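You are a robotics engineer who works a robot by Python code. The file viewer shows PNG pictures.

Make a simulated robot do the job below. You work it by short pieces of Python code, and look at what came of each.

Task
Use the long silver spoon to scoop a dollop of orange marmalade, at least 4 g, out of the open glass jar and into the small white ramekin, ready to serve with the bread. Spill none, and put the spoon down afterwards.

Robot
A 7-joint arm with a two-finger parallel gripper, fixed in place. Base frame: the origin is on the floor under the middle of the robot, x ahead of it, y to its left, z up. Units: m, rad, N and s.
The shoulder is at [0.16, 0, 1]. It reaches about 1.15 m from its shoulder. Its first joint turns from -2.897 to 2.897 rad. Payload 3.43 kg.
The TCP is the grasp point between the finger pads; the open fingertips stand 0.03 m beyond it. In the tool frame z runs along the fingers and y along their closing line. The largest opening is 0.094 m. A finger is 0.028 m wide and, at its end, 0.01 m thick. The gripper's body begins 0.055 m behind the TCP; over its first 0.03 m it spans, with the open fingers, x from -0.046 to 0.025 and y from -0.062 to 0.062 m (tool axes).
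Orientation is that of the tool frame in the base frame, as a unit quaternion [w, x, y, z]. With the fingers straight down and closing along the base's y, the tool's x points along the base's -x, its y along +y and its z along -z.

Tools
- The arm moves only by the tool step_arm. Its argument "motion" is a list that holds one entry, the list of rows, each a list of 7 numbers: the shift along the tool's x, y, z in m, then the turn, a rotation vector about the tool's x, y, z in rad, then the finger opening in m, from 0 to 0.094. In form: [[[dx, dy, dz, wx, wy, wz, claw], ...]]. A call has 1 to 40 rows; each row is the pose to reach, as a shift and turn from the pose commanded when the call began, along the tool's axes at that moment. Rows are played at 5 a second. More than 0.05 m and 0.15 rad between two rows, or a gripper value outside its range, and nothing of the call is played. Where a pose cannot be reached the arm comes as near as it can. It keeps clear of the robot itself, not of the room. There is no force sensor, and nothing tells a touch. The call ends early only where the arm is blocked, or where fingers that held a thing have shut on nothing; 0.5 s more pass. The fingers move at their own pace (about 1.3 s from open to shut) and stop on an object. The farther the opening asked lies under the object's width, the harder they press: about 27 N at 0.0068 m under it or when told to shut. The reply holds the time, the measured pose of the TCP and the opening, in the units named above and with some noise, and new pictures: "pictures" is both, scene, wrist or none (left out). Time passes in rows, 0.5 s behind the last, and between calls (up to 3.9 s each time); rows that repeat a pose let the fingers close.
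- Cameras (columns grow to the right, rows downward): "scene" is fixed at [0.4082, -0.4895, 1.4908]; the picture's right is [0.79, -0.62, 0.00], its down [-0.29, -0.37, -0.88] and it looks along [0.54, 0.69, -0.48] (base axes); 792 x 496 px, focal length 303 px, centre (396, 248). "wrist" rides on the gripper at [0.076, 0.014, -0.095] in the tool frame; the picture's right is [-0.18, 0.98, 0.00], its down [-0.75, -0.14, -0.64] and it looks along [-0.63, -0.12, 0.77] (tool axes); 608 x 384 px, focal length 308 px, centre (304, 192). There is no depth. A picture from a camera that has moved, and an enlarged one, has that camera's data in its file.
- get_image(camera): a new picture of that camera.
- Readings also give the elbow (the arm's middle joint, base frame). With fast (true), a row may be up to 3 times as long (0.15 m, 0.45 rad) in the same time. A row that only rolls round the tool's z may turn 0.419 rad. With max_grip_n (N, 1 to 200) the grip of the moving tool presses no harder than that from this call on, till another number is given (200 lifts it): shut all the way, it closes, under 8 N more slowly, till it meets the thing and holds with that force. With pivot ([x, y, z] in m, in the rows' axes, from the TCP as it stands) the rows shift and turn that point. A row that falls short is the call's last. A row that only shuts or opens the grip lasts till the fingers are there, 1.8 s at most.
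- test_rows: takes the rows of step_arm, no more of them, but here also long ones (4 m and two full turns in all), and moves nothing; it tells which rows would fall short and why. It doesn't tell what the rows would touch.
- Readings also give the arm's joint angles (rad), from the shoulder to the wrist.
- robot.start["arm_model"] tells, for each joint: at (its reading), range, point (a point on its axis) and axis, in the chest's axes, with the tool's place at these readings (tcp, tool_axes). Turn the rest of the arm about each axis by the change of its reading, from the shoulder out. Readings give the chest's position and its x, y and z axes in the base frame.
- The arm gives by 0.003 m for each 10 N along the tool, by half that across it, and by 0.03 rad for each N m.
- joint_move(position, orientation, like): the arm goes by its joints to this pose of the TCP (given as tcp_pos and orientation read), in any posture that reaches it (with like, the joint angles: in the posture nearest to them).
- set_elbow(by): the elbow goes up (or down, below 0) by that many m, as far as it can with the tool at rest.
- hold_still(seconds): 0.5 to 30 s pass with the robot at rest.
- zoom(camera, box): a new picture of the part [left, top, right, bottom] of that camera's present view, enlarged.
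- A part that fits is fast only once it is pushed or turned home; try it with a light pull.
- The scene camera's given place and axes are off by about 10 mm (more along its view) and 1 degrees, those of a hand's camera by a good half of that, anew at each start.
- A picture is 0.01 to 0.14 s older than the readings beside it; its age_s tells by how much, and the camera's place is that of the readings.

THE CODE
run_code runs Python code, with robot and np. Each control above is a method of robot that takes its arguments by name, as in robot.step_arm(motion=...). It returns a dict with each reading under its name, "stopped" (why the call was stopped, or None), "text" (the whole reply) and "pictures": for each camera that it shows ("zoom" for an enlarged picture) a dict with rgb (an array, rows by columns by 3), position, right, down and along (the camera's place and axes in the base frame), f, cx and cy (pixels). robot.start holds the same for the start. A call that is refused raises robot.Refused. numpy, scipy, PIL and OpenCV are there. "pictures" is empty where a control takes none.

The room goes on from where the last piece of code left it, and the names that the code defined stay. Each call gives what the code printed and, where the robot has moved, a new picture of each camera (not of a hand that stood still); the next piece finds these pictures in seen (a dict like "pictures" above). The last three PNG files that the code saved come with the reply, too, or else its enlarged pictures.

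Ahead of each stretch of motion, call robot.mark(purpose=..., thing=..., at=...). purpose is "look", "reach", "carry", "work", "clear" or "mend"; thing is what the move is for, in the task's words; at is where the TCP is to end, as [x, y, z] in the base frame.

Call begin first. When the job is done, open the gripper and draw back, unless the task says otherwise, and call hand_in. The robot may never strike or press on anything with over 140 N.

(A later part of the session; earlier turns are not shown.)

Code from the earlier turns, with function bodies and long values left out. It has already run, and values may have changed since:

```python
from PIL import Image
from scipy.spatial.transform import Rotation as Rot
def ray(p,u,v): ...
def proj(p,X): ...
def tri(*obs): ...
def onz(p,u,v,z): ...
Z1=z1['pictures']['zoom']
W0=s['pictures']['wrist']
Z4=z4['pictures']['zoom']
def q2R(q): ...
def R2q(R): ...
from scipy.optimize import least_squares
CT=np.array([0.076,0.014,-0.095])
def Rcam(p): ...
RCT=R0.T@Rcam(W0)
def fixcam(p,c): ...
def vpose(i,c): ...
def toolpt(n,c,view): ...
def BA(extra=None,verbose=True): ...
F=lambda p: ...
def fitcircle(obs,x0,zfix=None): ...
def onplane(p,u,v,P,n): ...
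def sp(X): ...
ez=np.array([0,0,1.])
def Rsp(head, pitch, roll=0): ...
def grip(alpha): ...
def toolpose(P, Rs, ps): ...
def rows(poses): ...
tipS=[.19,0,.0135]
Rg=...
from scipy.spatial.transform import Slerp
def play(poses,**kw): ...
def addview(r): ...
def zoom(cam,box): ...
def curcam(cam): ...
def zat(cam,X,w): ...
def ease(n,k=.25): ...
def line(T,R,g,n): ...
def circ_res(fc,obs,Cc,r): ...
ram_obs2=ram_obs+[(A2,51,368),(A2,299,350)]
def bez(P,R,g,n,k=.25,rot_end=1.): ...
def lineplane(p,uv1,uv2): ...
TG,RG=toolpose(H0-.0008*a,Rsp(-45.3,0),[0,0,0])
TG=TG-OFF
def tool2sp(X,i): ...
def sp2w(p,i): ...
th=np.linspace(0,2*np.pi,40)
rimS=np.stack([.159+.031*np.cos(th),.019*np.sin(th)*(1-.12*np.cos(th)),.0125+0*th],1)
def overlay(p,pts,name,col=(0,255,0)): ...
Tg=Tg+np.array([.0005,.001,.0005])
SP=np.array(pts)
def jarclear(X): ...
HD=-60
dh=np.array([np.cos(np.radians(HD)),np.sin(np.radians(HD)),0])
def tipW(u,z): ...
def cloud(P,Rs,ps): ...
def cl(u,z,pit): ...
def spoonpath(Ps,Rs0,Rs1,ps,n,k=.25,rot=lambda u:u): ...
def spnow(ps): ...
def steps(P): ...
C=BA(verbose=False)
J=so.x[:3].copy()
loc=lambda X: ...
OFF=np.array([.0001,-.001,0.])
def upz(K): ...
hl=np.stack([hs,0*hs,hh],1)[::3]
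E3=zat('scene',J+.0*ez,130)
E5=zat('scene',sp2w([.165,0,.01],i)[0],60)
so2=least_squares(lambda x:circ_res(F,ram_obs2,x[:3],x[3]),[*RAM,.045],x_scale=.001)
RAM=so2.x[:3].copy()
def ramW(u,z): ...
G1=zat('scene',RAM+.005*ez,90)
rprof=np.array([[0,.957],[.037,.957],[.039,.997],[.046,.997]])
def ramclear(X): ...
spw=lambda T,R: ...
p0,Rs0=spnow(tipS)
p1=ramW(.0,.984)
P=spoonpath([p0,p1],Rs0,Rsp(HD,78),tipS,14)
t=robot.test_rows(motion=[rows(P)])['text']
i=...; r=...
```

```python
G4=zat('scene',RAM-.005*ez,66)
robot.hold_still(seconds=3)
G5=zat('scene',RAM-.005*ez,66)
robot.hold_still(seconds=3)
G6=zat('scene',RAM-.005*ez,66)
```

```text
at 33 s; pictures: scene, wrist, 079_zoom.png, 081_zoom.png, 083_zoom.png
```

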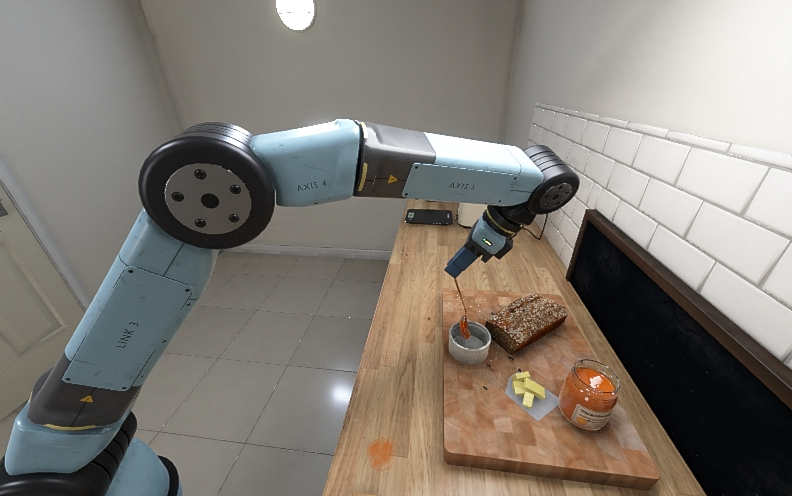

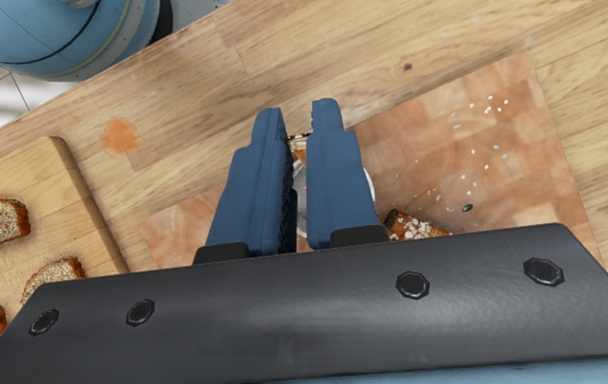

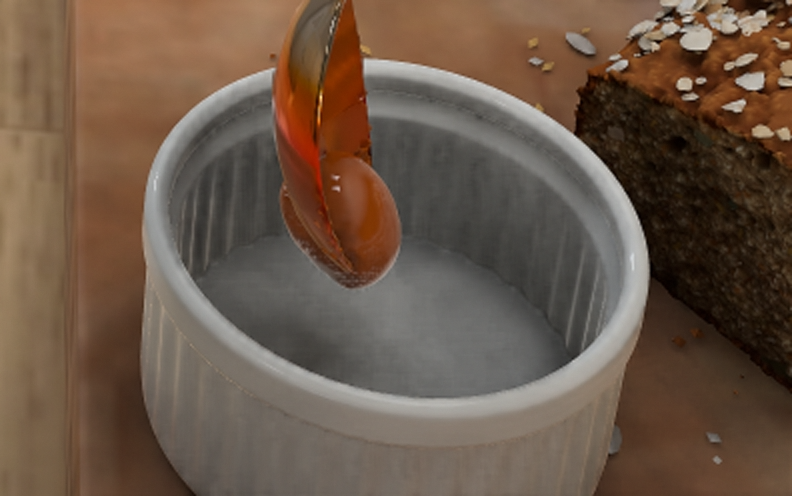

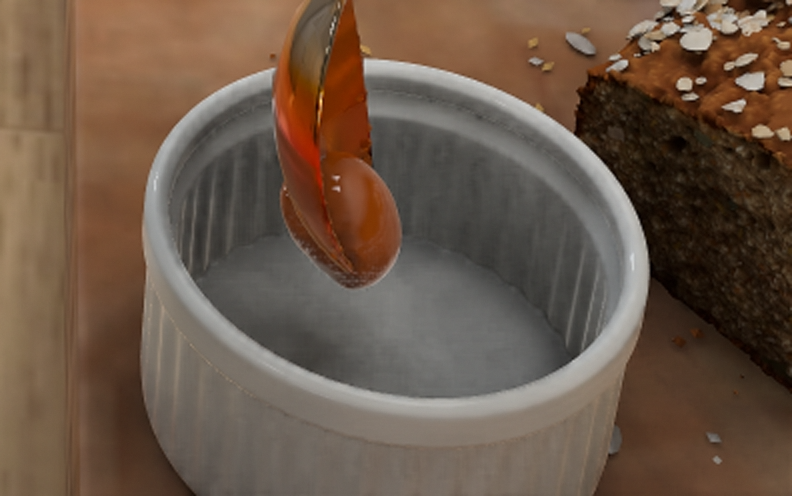

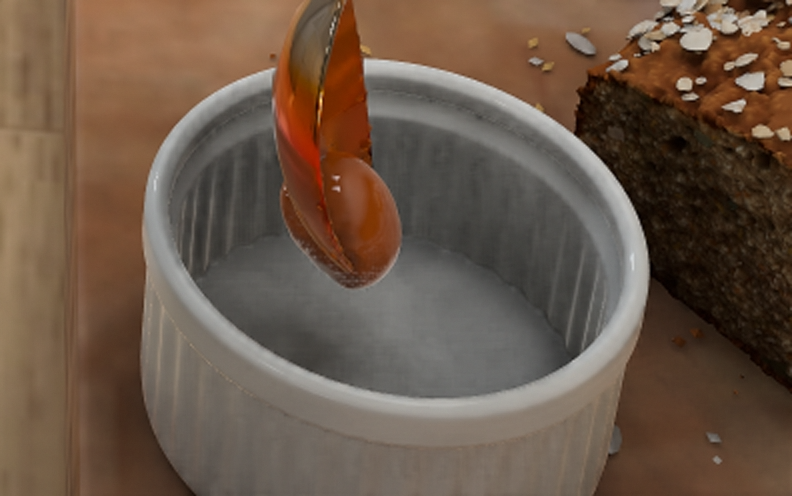

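```python
fl=[(Z1,u,v) for u,v in [(520,237),(545,226),(575,222),(610,230),(640,247),(662,268)]]+[(G4,u,v) for u,v in [(200,272),(240,247),(275,235),(420,238),(480,262),(530,298),(565,340)]]+[(Z4,u,v) for u,v in [(213,185),(245,217),(290,234),(340,236),(385,224)]]+[(G1,u,v) for u,v in [(255,300),(300,272),(350,262),(410,270),(470,297),(520,350)]]
so3=least_squares(lambda x:circ_res(F,fl,np.array([RAM[0],RAM[1],x[0]]),x[1]),[.956,.037],x_scale=.001);print(so3.x,so3.fun.round(1))
T,R=vpose(i,C);c0=sp2w([.16,0,.01],i)[0]
for uv in [(355,274),(355,288),(402,235),(355,157),(280,200),(300,250),(388,272)]:
    X=onplane(F(G4),*uv,c0,R[:,1]);print(uv,tool2sp(X,i),X)
print(sp2w(tipS,i),spnow(tipS)[0])
for hd,pit,ro in [(-60,88,0),(-60,95,0),(-90,100,0),(-100,110,0),(-110,120,0),(-120,135,0),(-60,60,90),(-60,60,-90),(-45,55,110),(-45,55,-110),(-30,50,130),(-30,50,-130)]:
    sl=Slerp([0,1],Rot.from_matrix([Rsp(HD,78),Rsp(hd,pit,ro)]))
    PP=[(*toolpose(ramW(0,.96),sl(u).as_matrix(),tipS),0) for u in (.25,.5,.75,1)]
    print(hd,pit,ro,'face normal',Rsp(hd,pit,ro)[:,2],'turn',round(np.degrees(Rot.from_matrix(Rsp(HD,78).T@Rsp(hd,pit,ro)).magnitude())),robot.test_rows(motion=[rows(PP)])['text'][:110])
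```

```text
[0.9573 0.0379] [-0.1 -0.3 -0.1 -0.3 -0.4  0.   0.2 -0.  -0.1 -0.   0.1  0.2  0.2  0.
  0.4  0.2 -0.2  0.1 -0.3 -0.2  0.   0.   0.1  0. ]
(355, 274) [0.1936 0.     0.0072] [ 0.8285 -0.1889  0.9798]
(355, 288) [0.197  0.     0.0068] [ 0.8286 -0.1892  0.9763]
(402, 235) [ 0.1829 -0.      0.017 ] [ 0.8322 -0.1953  0.9923]
(355, 157) [ 0.1655 -0.      0.0103] [ 0.8271 -0.1865  1.0079]
(280, 200) [ 0.1775  0.     -0.0049] [ 0.8208 -0.1758  0.9929]
(300, 250) [ 0.1892  0.     -0.0026] [ 0.8232 -0.1798  0.982 ]
(388, 272) [0.1922 0.     0.0134] [ 0.8314 -0.1939  0.9824]
[[ 0.8312 -0.1936  0.9846]] [ 0.8309 -0.1944  0.984 ]
-60 88 0 face normal [ 0.4997 -0.8655  0.0349] turn 10 every row is in reach
-60 95 0 face normal [ 0.4981 -0.8627 -0.0872] turn 17 every row is in reach
-90 100 0 face normal [ 0.     -0.9848 -0.1736] turn 37 every row is in reach
-100 110 0 face normal [-0.1632 -0.9254 -0.342 ] turn 51 every row is in reach
-110 120 0 face normal [-0.2962 -0.8138 -0.5   ] turn 64 every row is in reach
-120 135 0 face normal [-0.3536 -0.6124 -0.7071] turn 81 every row is in reach
-60 60 90 face normal [-0.866 -0.5   -0.   ] turn 91 every row is in reach
-60 60 -90 face normal [0.866 0.5   0.   ] turn 91 every row is in reach
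-45 55 110 face normal [-0.8626 -0.4664 -0.1962] turn 98 every row is in reach
-45 55 -110 face normal [ 0.4664  0.8626 -0.1962] turn 125 every row is in reach
-30 50 130 face normal [-0.8095 -0.4172 -0.4132] turn 105 every row is in reach
-30 50 -130 face normal [-0.0434  0.9096 -0.4132] turn 159 every row is in reach
at 33 s; pictures: scene, wrist
```

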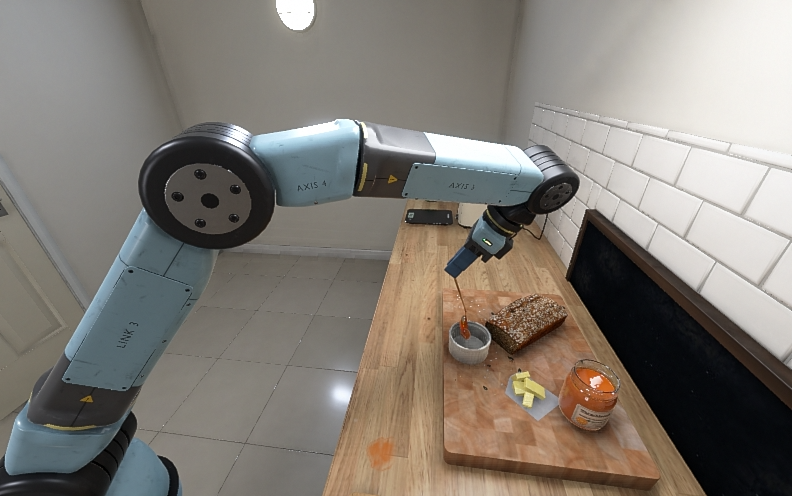

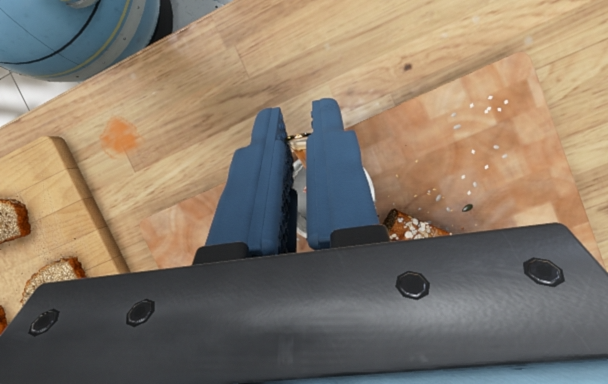

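```python
rprof[:2,1]=.9573
p0,Rs0=spnow(tipS);p1=np.array([RAM[0],RAM[1]+.004,.9595])
P=spoonpath([p0,p1],Rs0,Rsp(-85,100),tipS,8,k=.4,rot=lambda u:min(1,u*1.05))
t=robot.test_rows(motion=[rows(P)])['text']
print(steps(P),[round(1000*ramclear(spw(T,R)),1) for T,R,g in P],t)
if t.startswith('every'):
    robot.mark(purpose='work',thing='wipe the marmalade off into the small white ramekin',at=P[-1][0].tolist())
    r=play(P,pictures='both');i=addview(r)
    G7=zat('scene',RAM-.005*ez,66);G8=zoom('wrist',[255,150,345,207])
    Image.fromarray(G7['rgb']).save('o0.png');overlay(G7,[sp2w(rimS,i),sp2w(hl,i)],'o1.png');Image.fromarray(G8['rgb']).save('o2.png')
```

```text
(np.float64(0.016165840329504674), 0.12592317081284451) [np.float64(21.7), np.float64(21.0), np.float64(19.4), np.float64(14.4), np.float64(9.3), np.float64(5.3), np.float64(2.9), np.float64(2.1)] every row is in reach
stopped None t 34.5 tcp [0.8355, -0.2271, 1.1482] err [ 0.0005 -0.0008  0.0002] rot err [ 0.0028 -0.     -0.0012] gap 0.0119 q [0.555, 0.712, 0.065, 1.143, 0.75, 1.845, 0.988]
at 35 s; pictures: scene, wrist, o0.png, o1.png, o2.png
```

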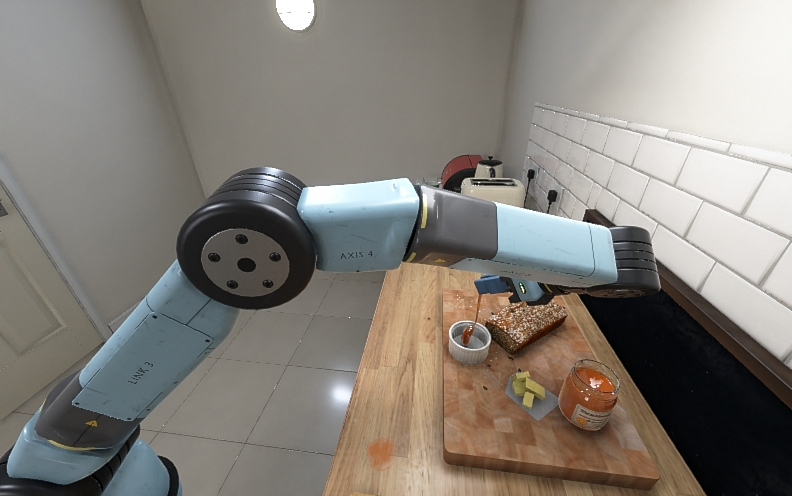

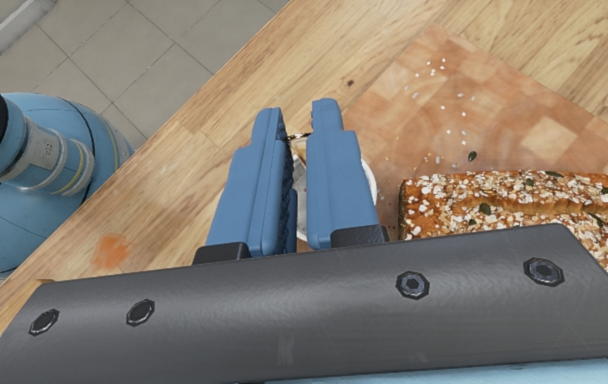

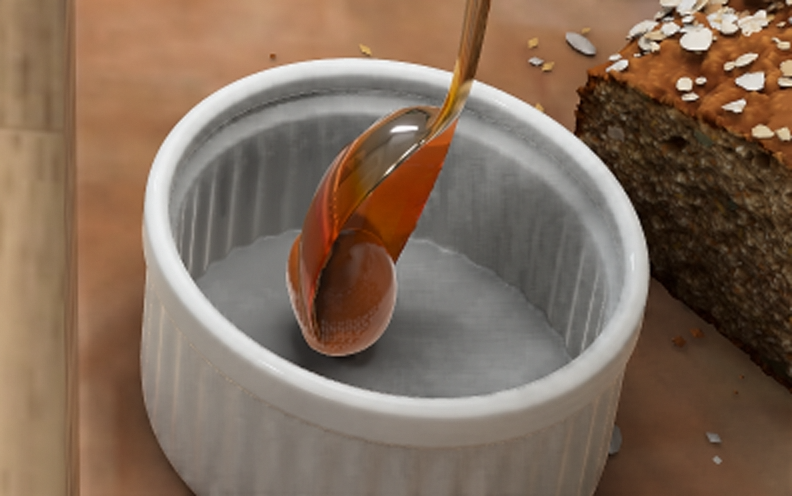

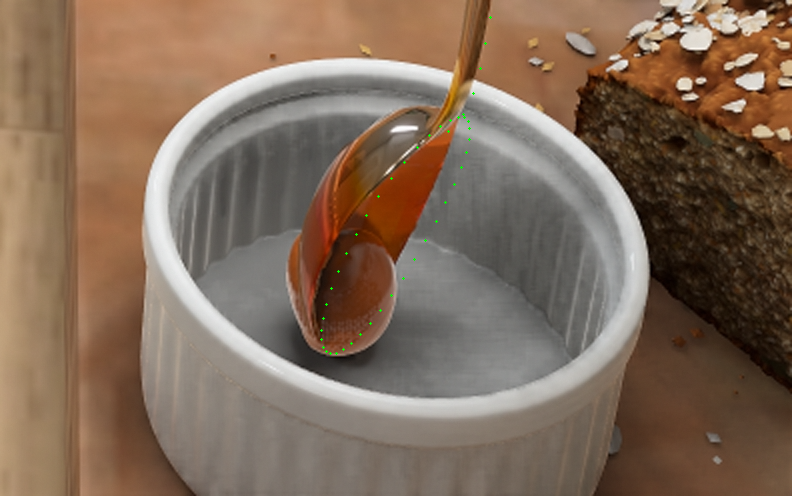

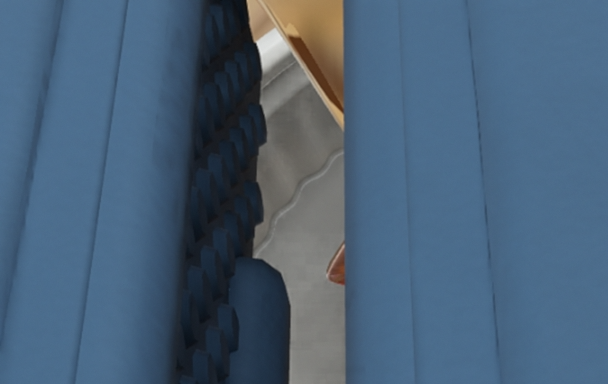

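```python
p0,Rs0=spnow(tipS);d2=np.array([np.cos(np.radians(-85)),np.sin(np.radians(-85)),0])
def tp(p,Rs):
    T,R=toolpose(p,Rs,tipS);return (T-OFF,R,0.)
P=[tp(p0+d2*u+ez*z,Rs0) for u,z in [(.0005,-.0015),(.002,-.0025),(.005,-.0028),(.009,-.0028),(.013,-.0028),(.017,-.0028),(.020,-.0028),(.021,-.0028)]]
print([round(1000*ramclear(spw(T,R)),1) for T,R,g in P])
robot.mark(purpose='work',thing='wipe the marmalade off into the small white ramekin',at=P[-1][0].tolist())
r=play(P,pictures='both');i=addview(r)
G9=zat('scene',RAM-.005*ez,66);G10=zoom('wrist',[255,150,345,207])
```

```text
[np.float64(0.6), np.float64(0.1), np.float64(0.2), np.float64(0.2), np.float64(0.2), np.float64(0.2), np.float64(0.2), np.float64(0.2)]
stopped None t 36.5 tcp [0.836, -0.2485, 1.1453] err [-0.0008 -0.0013  0.0001] rot err [ 0.001  -0.002  -0.0006] gap 0.0119 q [0.572, 0.742, 0.059, 1.093, 0.744, 1.874, 0.984]
at 37 s; pictures: scene, wrist, 104_zoom.png, 105_zoom.png
```

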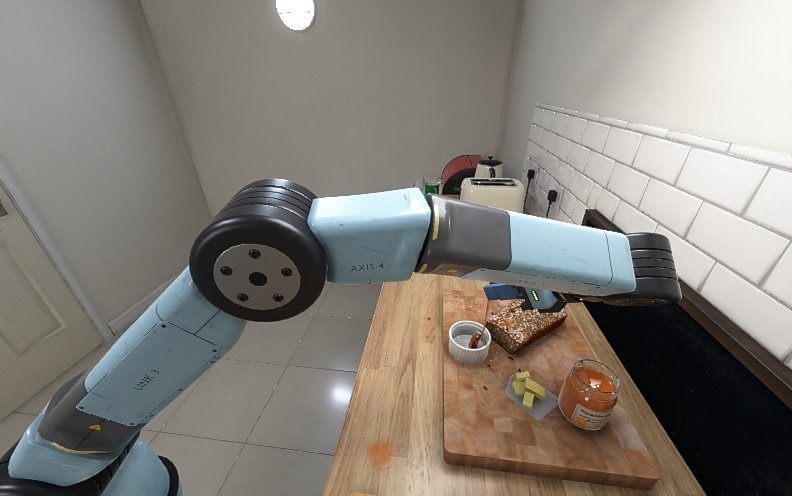

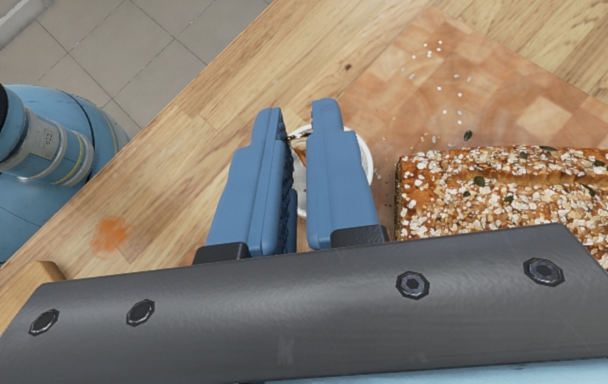

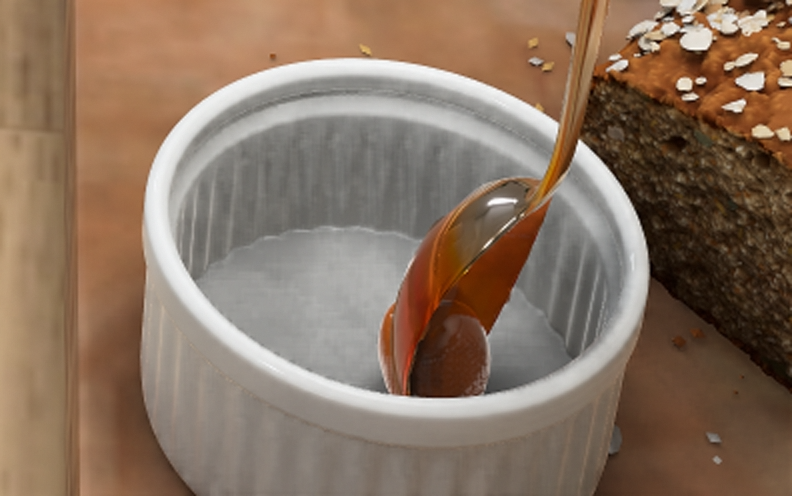

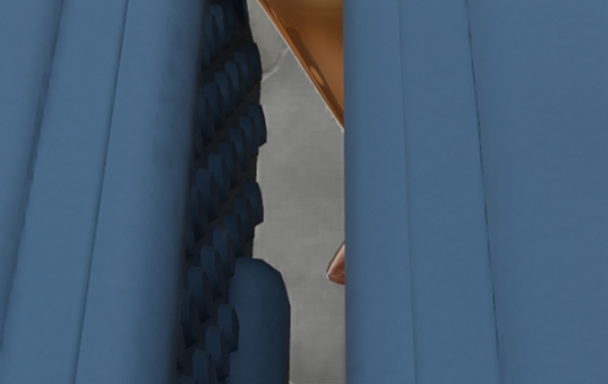

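```python
p0,Rs0=spnow(tipS)
gob=[.174,0,.006];off=Rs0@(np.array(gob)-tipS);print(off)
cx,cy=RAM[:2]-off[:2]
for top in (1.06,1.08,1.10,1.12):
    P=[tp([cx,cy,z],Rs0) for z in (.98,1.02,top,.975,top,.975)]
    print(top,robot.test_rows(motion=[rows(P)])['text'][:200])
print([round(1000*ramclear(spw(*tp([cx,cy,z],Rs0)[:2])),1) for z in (.965,.975,.985,1.0)])
```

```text
[-0.0004  0.0046  0.0171]
1.06 every row is in reach
1.08 every row is in reach
1.1 every row is in reach
1.12 every row is in reach
[np.float64(7.6), np.float64(17.6), np.float64(21.0), np.float64(27.4)]
at 37 s; pictures: scene, wrist
```

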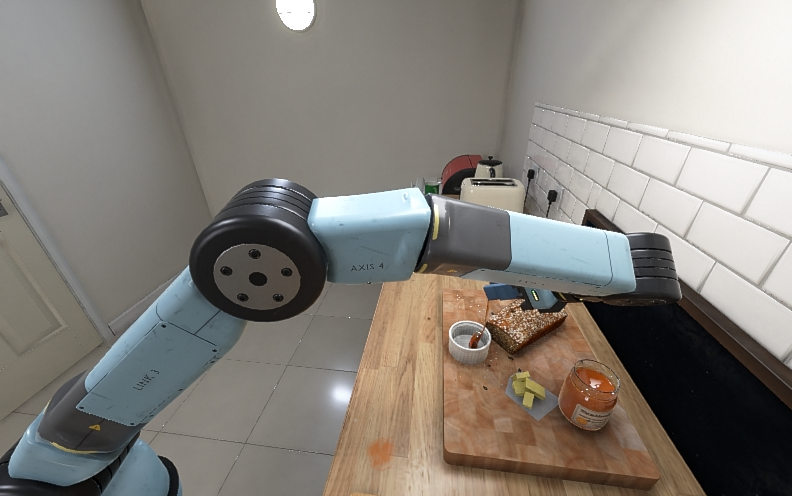

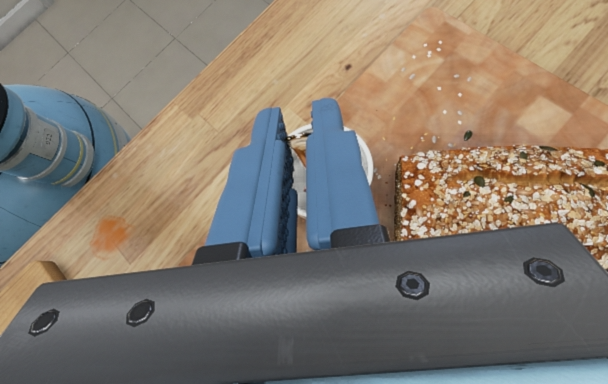

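```python
P=spoonpath([p0,p0+.012*ez,np.array([cx,cy,.98]),np.array([cx,cy,.99])],Rs0,Rs0,tipS,4,k=.4)
robot.mark(purpose='work',thing='shake the marmalade off into the small white ramekin',at=P[-1][0].tolist())
r=play(P,pictures='both');i=addview(r)
G11=zat('scene',RAM-.0*ez,66)
```

```text
stopped None t 37.8 tcp [0.8357, -0.2356, 1.1799] err [ 0.0003 -0.0007  0.0014] rot err [ 0.001  -0.002  -0.0006] gap 0.0119 q [0.562, 0.71, 0.066, 1.075, 0.759, 1.901, 1.031]
at 38 s; pictures: scene, wrist, 113_zoom.png
```

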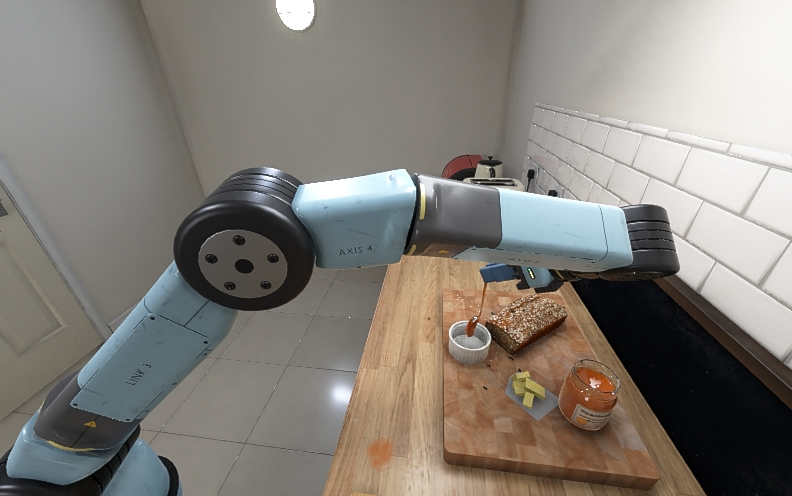

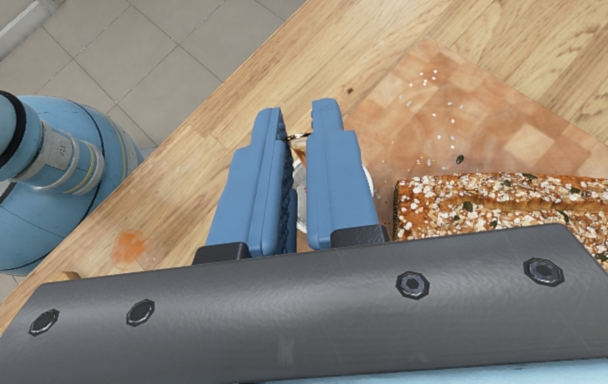

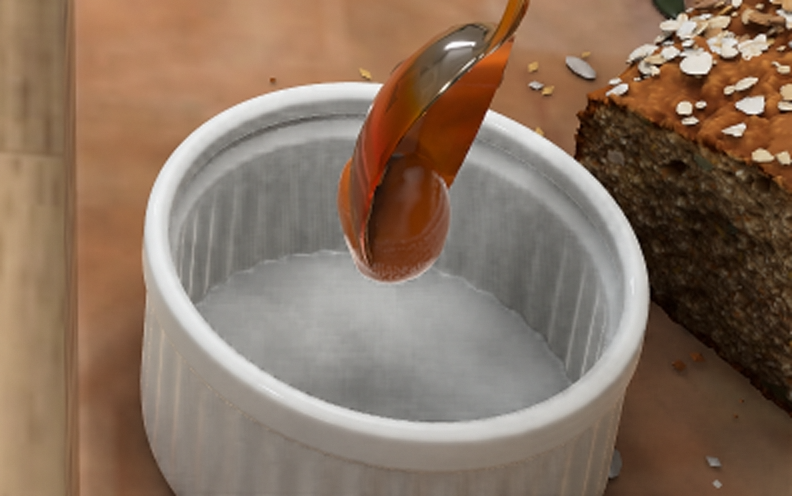

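```python
P=[tp([cx,cy,z],Rs0) for z in (1.03,1.075,.977,1.075,.982,.982)]
robot.mark(purpose='work',thing='shake the marmalade off into the small white ramekin',at=P[-1][0].tolist())
r=play(P,pictures='both',fast=True);i=addview(r)
G12=zat('scene',RAM-.0*ez,66);G13=zoom('wrist',[255,150,345,207])
```

```text
stopped None t 39.3 tcp [0.8361, -0.2355, 1.1679] err [ 0.0007 -0.0006 -0.0026] rot err [0.0009 0.0005 0.0007] gap 0.0119 q [0.599, 0.719, 0.136, 1.089, 0.721, 1.868, 1.038]
at 41 s; pictures: scene, wrist, 116_zoom.png, 117_zoom.png
```

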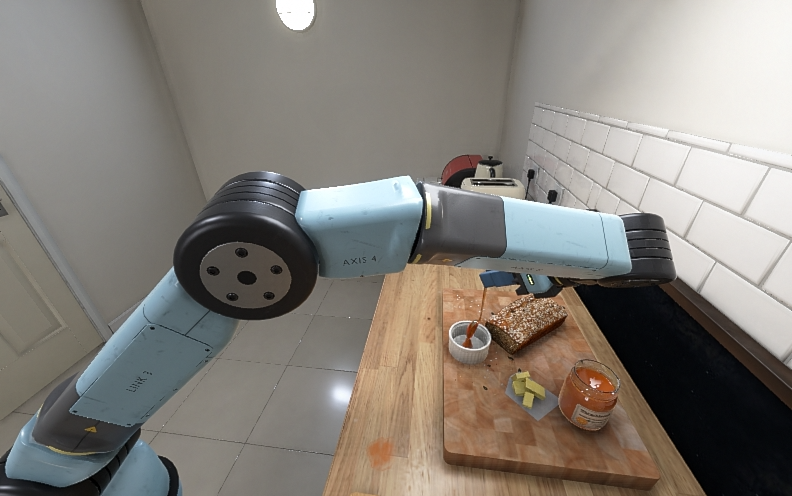

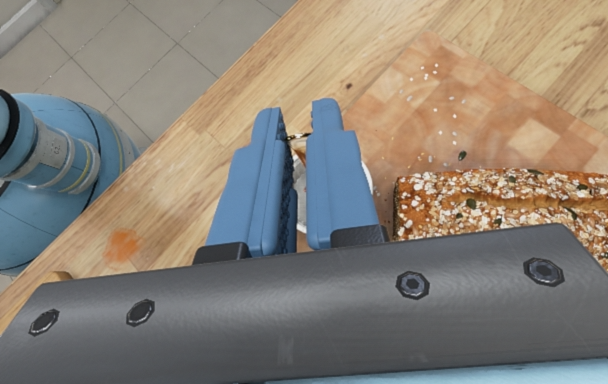

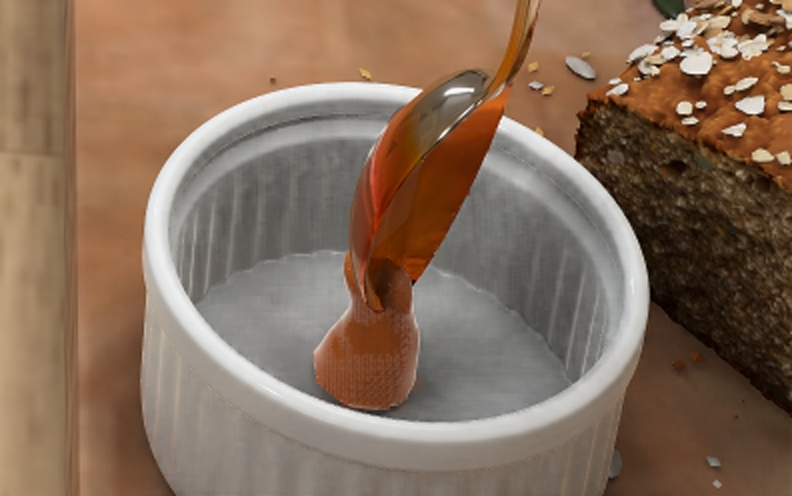

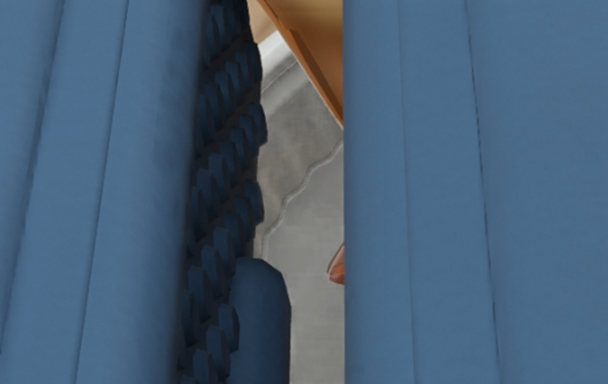

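```python
G14=zat('scene',RAM-.025*ez,40)
def sphfit(p,uvs,X):
    D=np.array([ray(F(p),*uv)[1] for uv in uvs]);n=np.linalg.lstsq(D,np.ones(len(D)),rcond=None)[0];c=1/np.linalg.norm(n);n*=c
    d=np.linalg.norm(X-F(p)['position']);rr=np.arccos(D@n)*d;return rr.mean(),rr.round(4),4/3*np.pi*rr.mean()**3*1e6
print(sphfit(E5,[(352,255),(380,205),(450,185),(530,205),(600,255),(632,315),(590,355)],np.array([J[0]+.007,J[1]-.012,1.06])))
print(sphfit(G11,[(338,200),(352,162),(400,153),(440,180),(451,215),(435,262),(390,282),(355,262)],np.array([RAM[0],RAM[1],1.005])))
print(sphfit(G7,[(287,275),(300,235),(350,229),(385,250),(397,290),(378,338),(335,356),(303,335)],np.array([RAM[0],RAM[1],.975])))
G15=zoom('scene',[420,295,560,383])
```

```text
(np.float64(0.013446019891686834), array([0.014 , 0.0138, 0.0129, 0.0127, 0.0139, 0.015 , 0.0118]), np.float64(10.18286198456672))
(np.float64(0.01088800978467178), array([0.0098, 0.0115, 0.0112, 0.0109, 0.0104, 0.0107, 0.0117, 0.0108]), np.float64(5.406722957621772))
(np.float64(0.011006375685996871), array([0.0098, 0.0118, 0.0112, 0.0112, 0.0105, 0.0108, 0.012 , 0.0109]), np.float64(5.584979809834139))
at 42 s; pictures: 119_zoom.png, 120_zoom.png
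```

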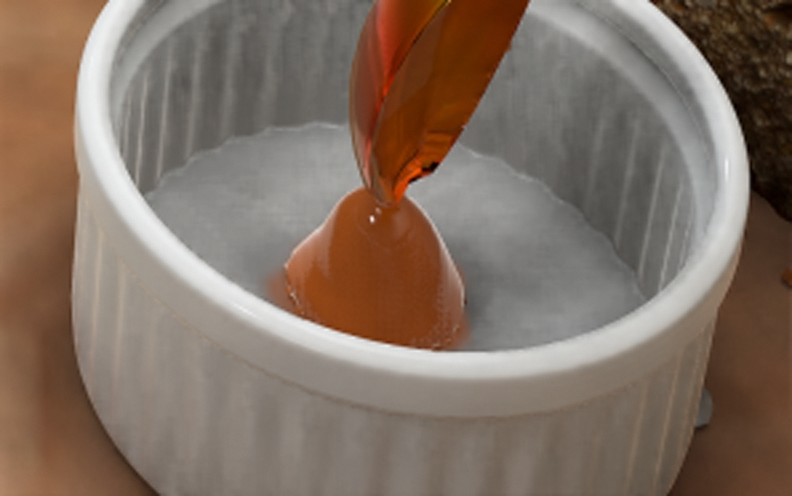

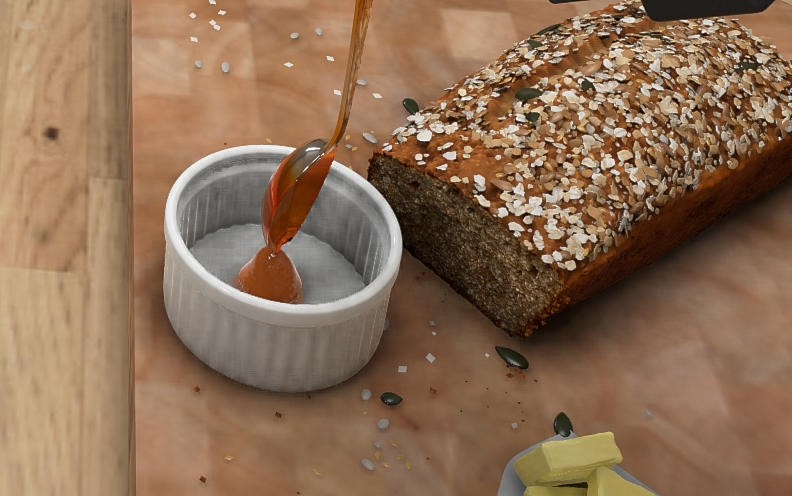

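```python
p0,Rs0=spnow(tipS);p1=np.array([RAM[0],RAM[1]+.012,1.025])
P=spoonpath([p0,p0+.03*ez,p1],Rs0,Rsp(-66,68),tipS,8,k=.3,rot=lambda u:u)
t=robot.test_rows(motion=[rows(P)])['text']
print(steps(P),[round(1000*ramclear(spw(T,R)),1) for T,R,g in P],t)
if t.startswith('every') and steps(P)[1]<.15:
    robot.mark(purpose='carry',thing='long silver spoon',at=P[-1][0].tolist())
    r=play(P,pictures='both');i=addview(r)
    M1=zat('scene',RAM-.025*ez,44);M2=zat('scene',RAM+.01*ez,110)
```

```text
(np.float64(0.022702568071836796), 0.11559193546998767) [np.float64(20.8), np.float64(23.3), np.float64(27.9), np.float64(32.7), np.float64(35.6), np.float64(36.1), np.float64(36.1), np.float64(36.1)] every row is in reach
stopped None t 43.8 tcp [0.8053, -0.1184, 1.2044] err [ 0.0014  0.0001 -0.0001] rot err [-0.0004  0.0025 -0.0027] gap 0.0119 q [0.339, 0.463, 0.096, 1.278, 0.269, 1.655, 0.897]
at 44 s; pictures: scene, wrist, 123_zoom.png, 124_zoom.png
```

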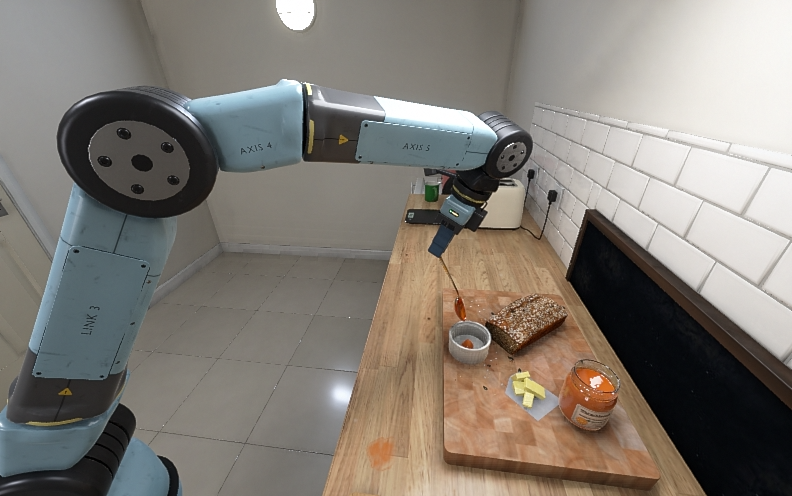

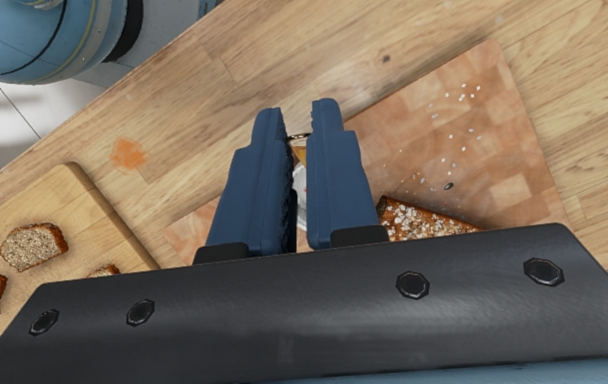

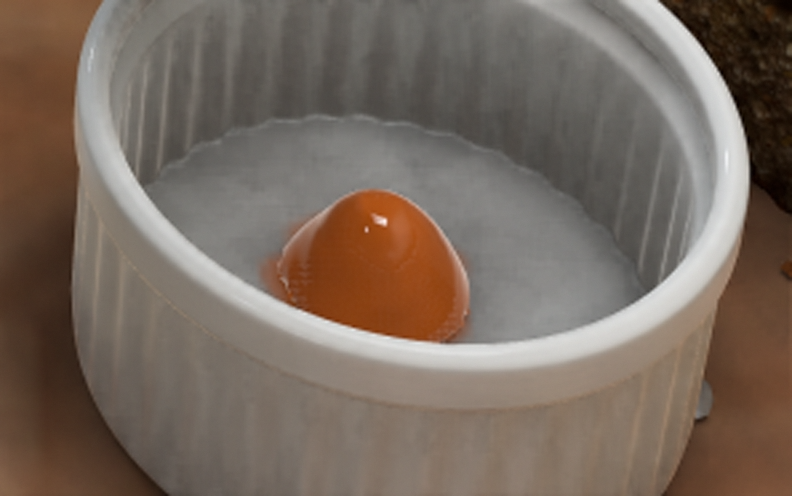

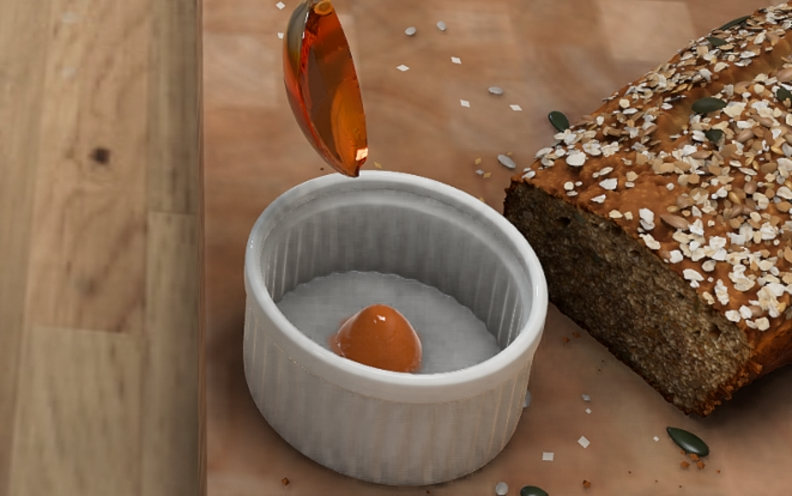

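```python
from scipy.spatial import ConvexHull
def moundfit(p,uv,x0):
    uv=np.array(uv,float);fp=F(p)
    rr,tt=np.meshgrid(np.linspace(0,1,40),np.linspace(0,2*np.pi,90))
    def res(x):
        X=np.stack([x[0]+x[2]*rr*np.cos(tt),x[1]+x[2]*rr*np.sin(tt),.9573+x[3]*(1-rr**x[4])],-1).reshape(-1,3)
        eq=ConvexHull(proj(fp,X)).equations;return (uv@eq[:,:2].T+eq[:,2]).max(1)
    so=least_squares(res,x0,x_scale=[.001]*4+[.3],diff_step=1e-5);x=so.x
    return x,so.fun.round(1),np.pi*x[2]**2*x[3]*x[4]/(x[4]+2)*1e6
print(moundfit(M1,[(279,262),(290,238),(320,211),(350,193),(380,190),(410,200),(440,232),(462,268),(469,300),(462,325),(445,341),(283,290)],[RAM[0],RAM[1],.011,.018,2]))
print(moundfit(G14,[(286,268),(298,243),(325,221),(345,196),(410,198),(440,235),(460,275),(465,305),(458,332),(440,348),(290,295)],[RAM[0],RAM[1],.011,.018,2]))
```

```text
(array([ 0.8338, -0.1902,  0.0133,  0.0152,  1.9651]), array([ 0.1,  0.4, -0.2,  0.7, -0.6,  0.4, -0.6,  0.2, -0.7,  0.7,  0.2,
       -0.8]), np.float64(4.204923396489708))
(array([ 0.8341, -0.1902,  0.0126,  0.0186,  1.7721]), array([ 0.4,  1.8, -3.4,  3.1, -1.1, -0.1,  0.8, -1.6,  0.8,  1. , -1.7]), np.float64(4.36499335135584))
at 44 s; pictures: none, as the robot has not moved
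```

```python
RsF=RG@Rg.T;pf=TG+OFF+RsF@(np.array(tipS)-Tg);print(pf)
p0,Rs0=spnow(tipS);MC=np.array([.8338,-.1902,.9573])
mb=MC+.0133*np.stack([np.cos(th),np.sin(th),0*th],1)
def wproj(T,R,X):
    q=dict(W0);Rc=R@RCT@Rot.from_rotvec(C['wr']).as_matrix();q['position']=T+R@(CT+C['wt']);q['right'],q['down'],q['along']=Rc.T;return proj(q,X)
BZ=[p0,p0+(pf-p0)*[.6,.6,0],pf+.06*ez,pf];slr=Slerp([0,1],Rot.from_matrix([Rs0,RsF]))
def back(u):
    p=(1-u)**3*BZ[0]+3*u*(1-u)**2*BZ[1]+3*u*u*(1-u)*BZ[2]+u**3*BZ[3]
    return tp(p,slr(np.sin(min(1,u/.95)*np.pi/2)*.4+.6*min(1,u/.95)).as_matrix())
us=np.linspace(0,.6,61);e_=[wproj(back(u)[0]+OFF,back(u)[1],mb)[:,0].max() for u in us]
u1=float(us[np.argmin(np.abs(np.array(e_)-303))]);print(u1,np.round(e_[::5]))
P=[back(u1*u) for u in ease(6,.35)];print(steps(P))
robot.mark(purpose='carry',thing='long silver spoon back to its place on the counter',at=TG.tolist())
r=play(P,pictures='both');i=addview(r)
M3=zat('wrist',MC,100);M4=zat('scene',RAM-.025*ez,44)
Image.fromarray(M3['rgb']).save('o0.png');overlay(M3,[mb,MC+[0,0,.0076]+.0094*np.stack([np.cos(th),np.sin(th),0*th],1)],'o1.png');Image.fromarray(M4['rgb']).save('o2.png')
```

```text
[ 0.8259 -0.0878  0.924 ]
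0.5700000000000001 [339. 335. 332. 329. 325. 322. 319. 315. 312. 309. 307. 304. 301.]
(np.float64(0.0607356775173549), 0.2251684183569234)
Traceback (most recent call last):
  File "code36", line 15, in <module>
    r=play(P,pictures='both');i=addview(r)
  File "code9", line 6, in play
    r=robot.step_arm(motion=[rows(poses)],**kw)
Refused: row 2 steps farther than a row can; nothing moved
at 44 s; pictures: scene, wrist
```

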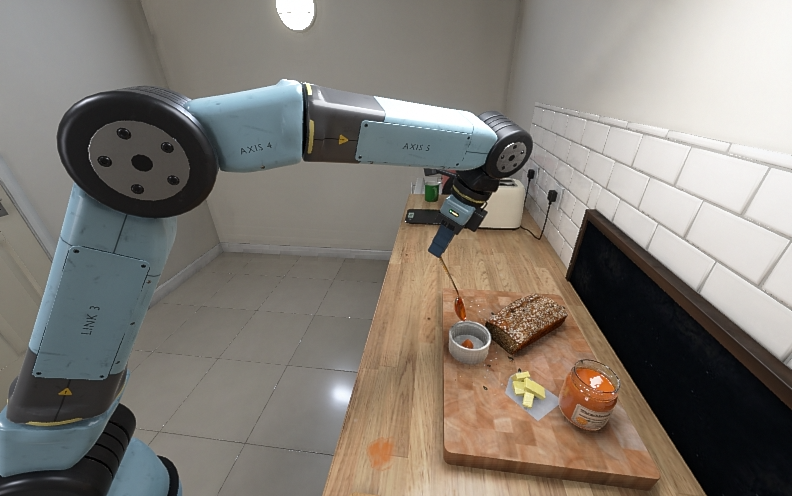

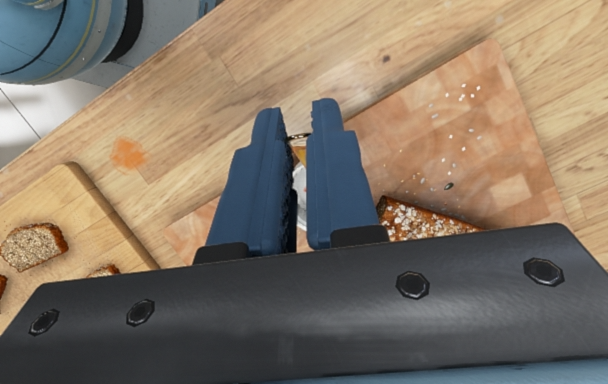

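```python
BZ=[p0,p0+(pf-p0)*[1.6,.95,0],pf+.06*ez,pf]
def back(u):
    p=(1-u)**3*BZ[0]+3*u*(1-u)**2*BZ[1]+3*u*u*(1-u)*BZ[2]+u**3*BZ[3]
    w=min(1,u/.97)
    return tp(p,Rsp(-45.3-20.7*(1-u)**2.5,68*(1-(3*w*w-2*w**3))))
us=np.linspace(0,.6,61);e_=[wproj(back(u)[0]+OFF,back(u)[1],mb)[:,0].max() for u in us]
u1=float(us[np.argmin(np.abs(np.array(e_)-305))]);print(u1,np.round(e_[::5]))
P=[back(u1*u) for u in ease(6,.35)];print(steps(P),wproj(P[-1][0],P[-1][1],MC))
cam=P[-1][0]+P[-1][1]@CT;print('elev',np.degrees(np.arcsin((cam-MC)[2]/np.linalg.norm(cam-MC))))
robot.mark(purpose='carry',thing='long silver spoon back to its place on the counter',at=TG.tolist())
r=play(P,pictures='both');i=addview(r)
M3=zat('wrist',MC,100);M4=zat('scene',RAM-.025*ez,44)
Image.fromarray(M3['rgb']).save('o0.png');overlay(M3,[mb,MC+[0,0,.0076]+.0094*np.stack([np.cos(th),np.sin(th),0*th],1)],'o1.png');Image.fromarray(M4['rgb']).save('o2.png')
```

```text
0.44 [339. 336. 332. 328. 324. 320. 316. 312. 308. 304. 301. 298. 296.]
(np.float64(0.047865143718510396), 0.17872776271543608) [294.0853 211.6238]
elev 39.41165553678259
Traceback (most recent call last):
  File "code37", line 12, in <module>
    r=play(P,pictures='both');i=addview(r)
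  File "code9", line 6, in play
    r=robot.step_arm(motion=[rows(poses)],**kw)
Refused: row 4 steps farther than a row can; nothing moved
at 44 s; pictures: scene, wrist
```

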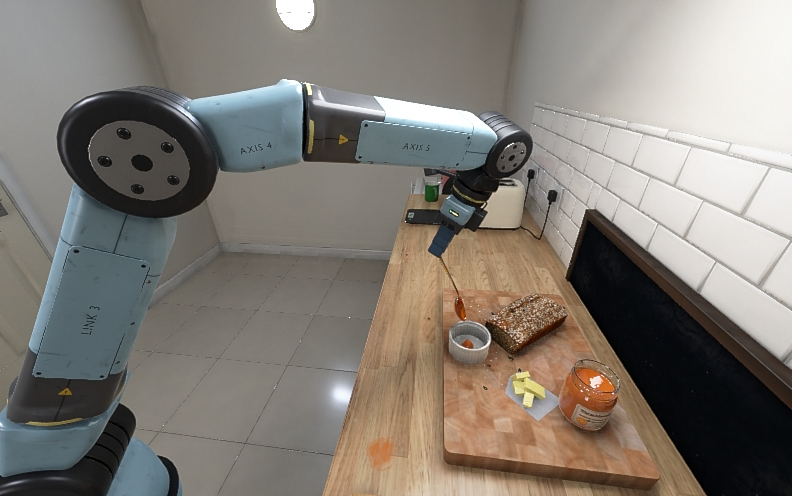

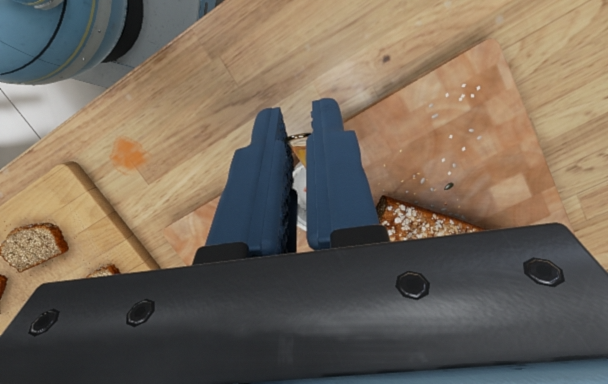

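```python
def sample(f,u0,u1,dmax=.04,rmax=.12,k=.3):
    us=np.linspace(u0,u1,201);Q=[f(u) for u in us]
    d=[max(np.linalg.norm(x[0]-y[0])/dmax,Rot.from_matrix(x[1].T@y[1]).magnitude()/rmax) for x,y in zip(Q,Q[1:])]
    c=np.r_[0,np.cumsum(d)];n=int(np.ceil(c[-1]/(1-k)))
    return [f(float(np.interp(e*c[-1],c,us))) for e in ease(n,k)]
def back(u):
    p=(1-u)**3*BZ[0]+3*u*(1-u)**2*BZ[1]+3*u*u*(1-u)*BZ[2]+u**3*BZ[3]
    w=min(1,u/.97)**1.5
    return tp(p,Rsp(-45.3-20.7*(1-u)**2.5,68*(1-(3*w*w-2*w**3))))
us=np.linspace(0,.6,61);e_=[wproj(back(u)[0]+OFF,back(u)[1],mb)[:,0].max() for u in us]
u1=float(us[np.argmin(np.abs(np.array(e_)-305))])
P=sample(back,0,u1,.03,.1);print(u1,len(P),steps(P),wproj(P[-1][0],P[-1][1],MC))
robot.mark(purpose='carry',thing='long silver spoon back to its place on the counter',at=TG.tolist())
r=play(P,pictures='both');i=addview(r)
M3=zat('wrist',MC,100);M4=zat('scene',RAM-.025*ez,44)
Image.fromarray(M3['rgb']).save('o0.png');overlay(M3,[mb,MC+[0,0,.0076]+.0094*np.stack([np.cos(th),np.sin(th),0*th],1)],'o1.png');Image.fromarray(M4['rgb']).save('o2.png')
```

```text
0.46 7 (np.float64(0.02860243862841074), 0.09549770683537798) [294.2103 227.3138]
stopped None t 45.7 tcp [0.75, -0.0129, 1.1534] err [0.0001 0.     0.0006] rot err [-0.0001 -0.0007  0.0017] gap 0.0119 q [0.168, 0.272, 0.147, 1.646, 0.04, 1.295, 0.829]
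at 46 s; pictures: scene, wrist, o0.png, o1.png, o2.png
```

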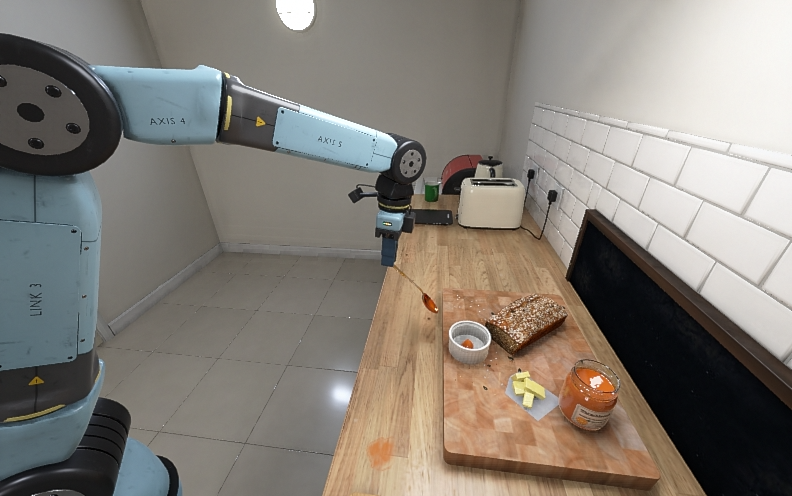

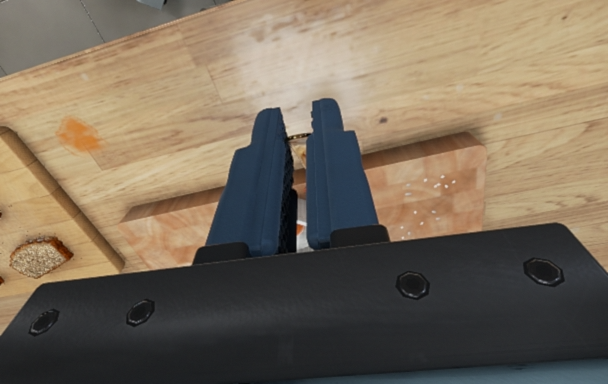

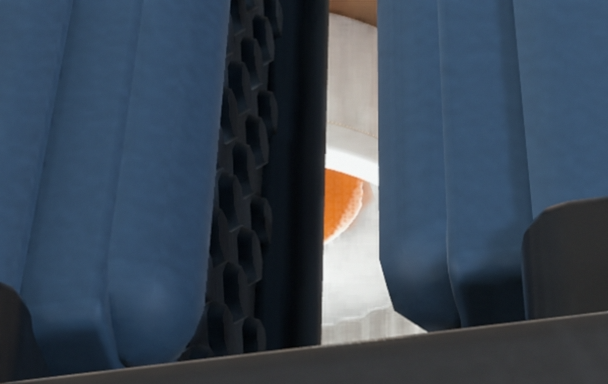

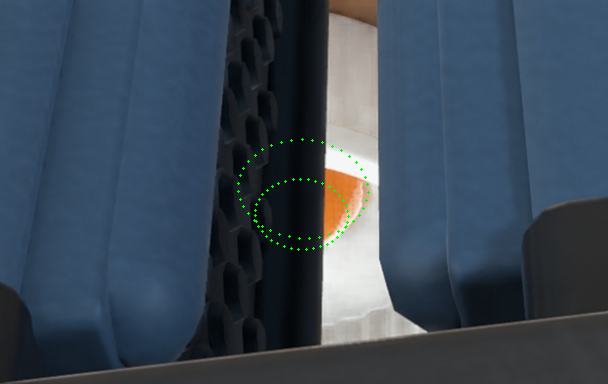

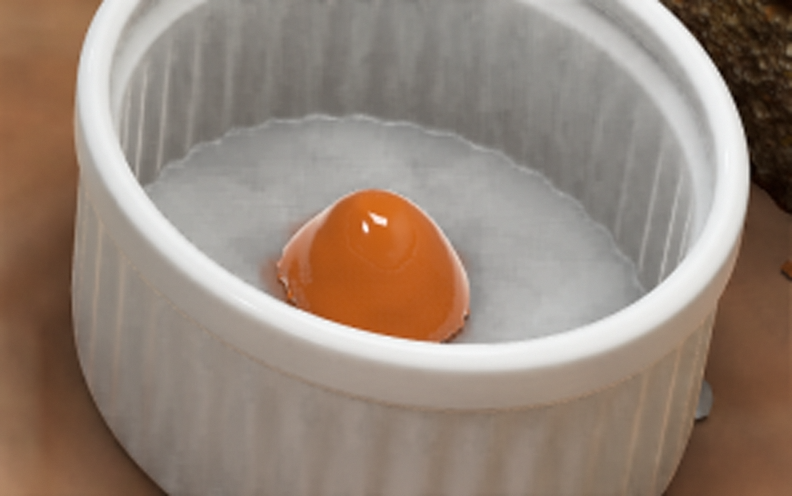

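```python
P=sample(back,u1,.975,.04,.11)+[(TG+.0015*ez,RG,0.),(TG,RG,0.)]
t=robot.test_rows(motion=[rows(P)])['text']
print(len(P),steps(P),t)
print(np.array([np.r_[sp(spw(T,R)[spw(T,R)[:,2].argmin()]),sp(T+R@[.014,0,.03])] for T,R,g in P])[-6:])
assert t.startswith('every')
robot.mark(purpose='carry',thing='long silver spoon back to its place on the counter',at=TG.tolist())
r=play(P,pictures='both');i=addview(r)
N1=zoom('scene',[355,308,440,361]);N2=zoom('wrist',[240,110,380,208])
```

```text
14 (np.float64(0.02865307750860188), 0.10859094576953535) every row is in reach
[[ 0.1609 -0.0028  0.0316  0.0059 -0.0005  0.0358]
 [ 0.1615 -0.0025  0.0204  0.0066 -0.0006  0.013 ]
 [ 0.025  -0.0062  0.0097  0.0074 -0.0006 -0.003 ]
 [-0.0009 -0.0062  0.0044  0.0075 -0.0006 -0.0084]
 [-0.0009 -0.0062  0.0014  0.0075 -0.0006 -0.0114]
 [-0.0009 -0.0062 -0.0001  0.0075 -0.0006 -0.0129]]
stopped None t 49.6 tcp [0.691, 0.0497, 0.928] err [-0.0004 -0.0007  0.0002] rot err [ 0.0004 -0.0004 -0.0047] gap 0.0119 q [-0.36, 0.367, -0.019, 2.307, -1.489, 0.695, 2.457]
at 50 s; pictures: scene, wrist, 136_zoom.png, 137_zoom.png
```

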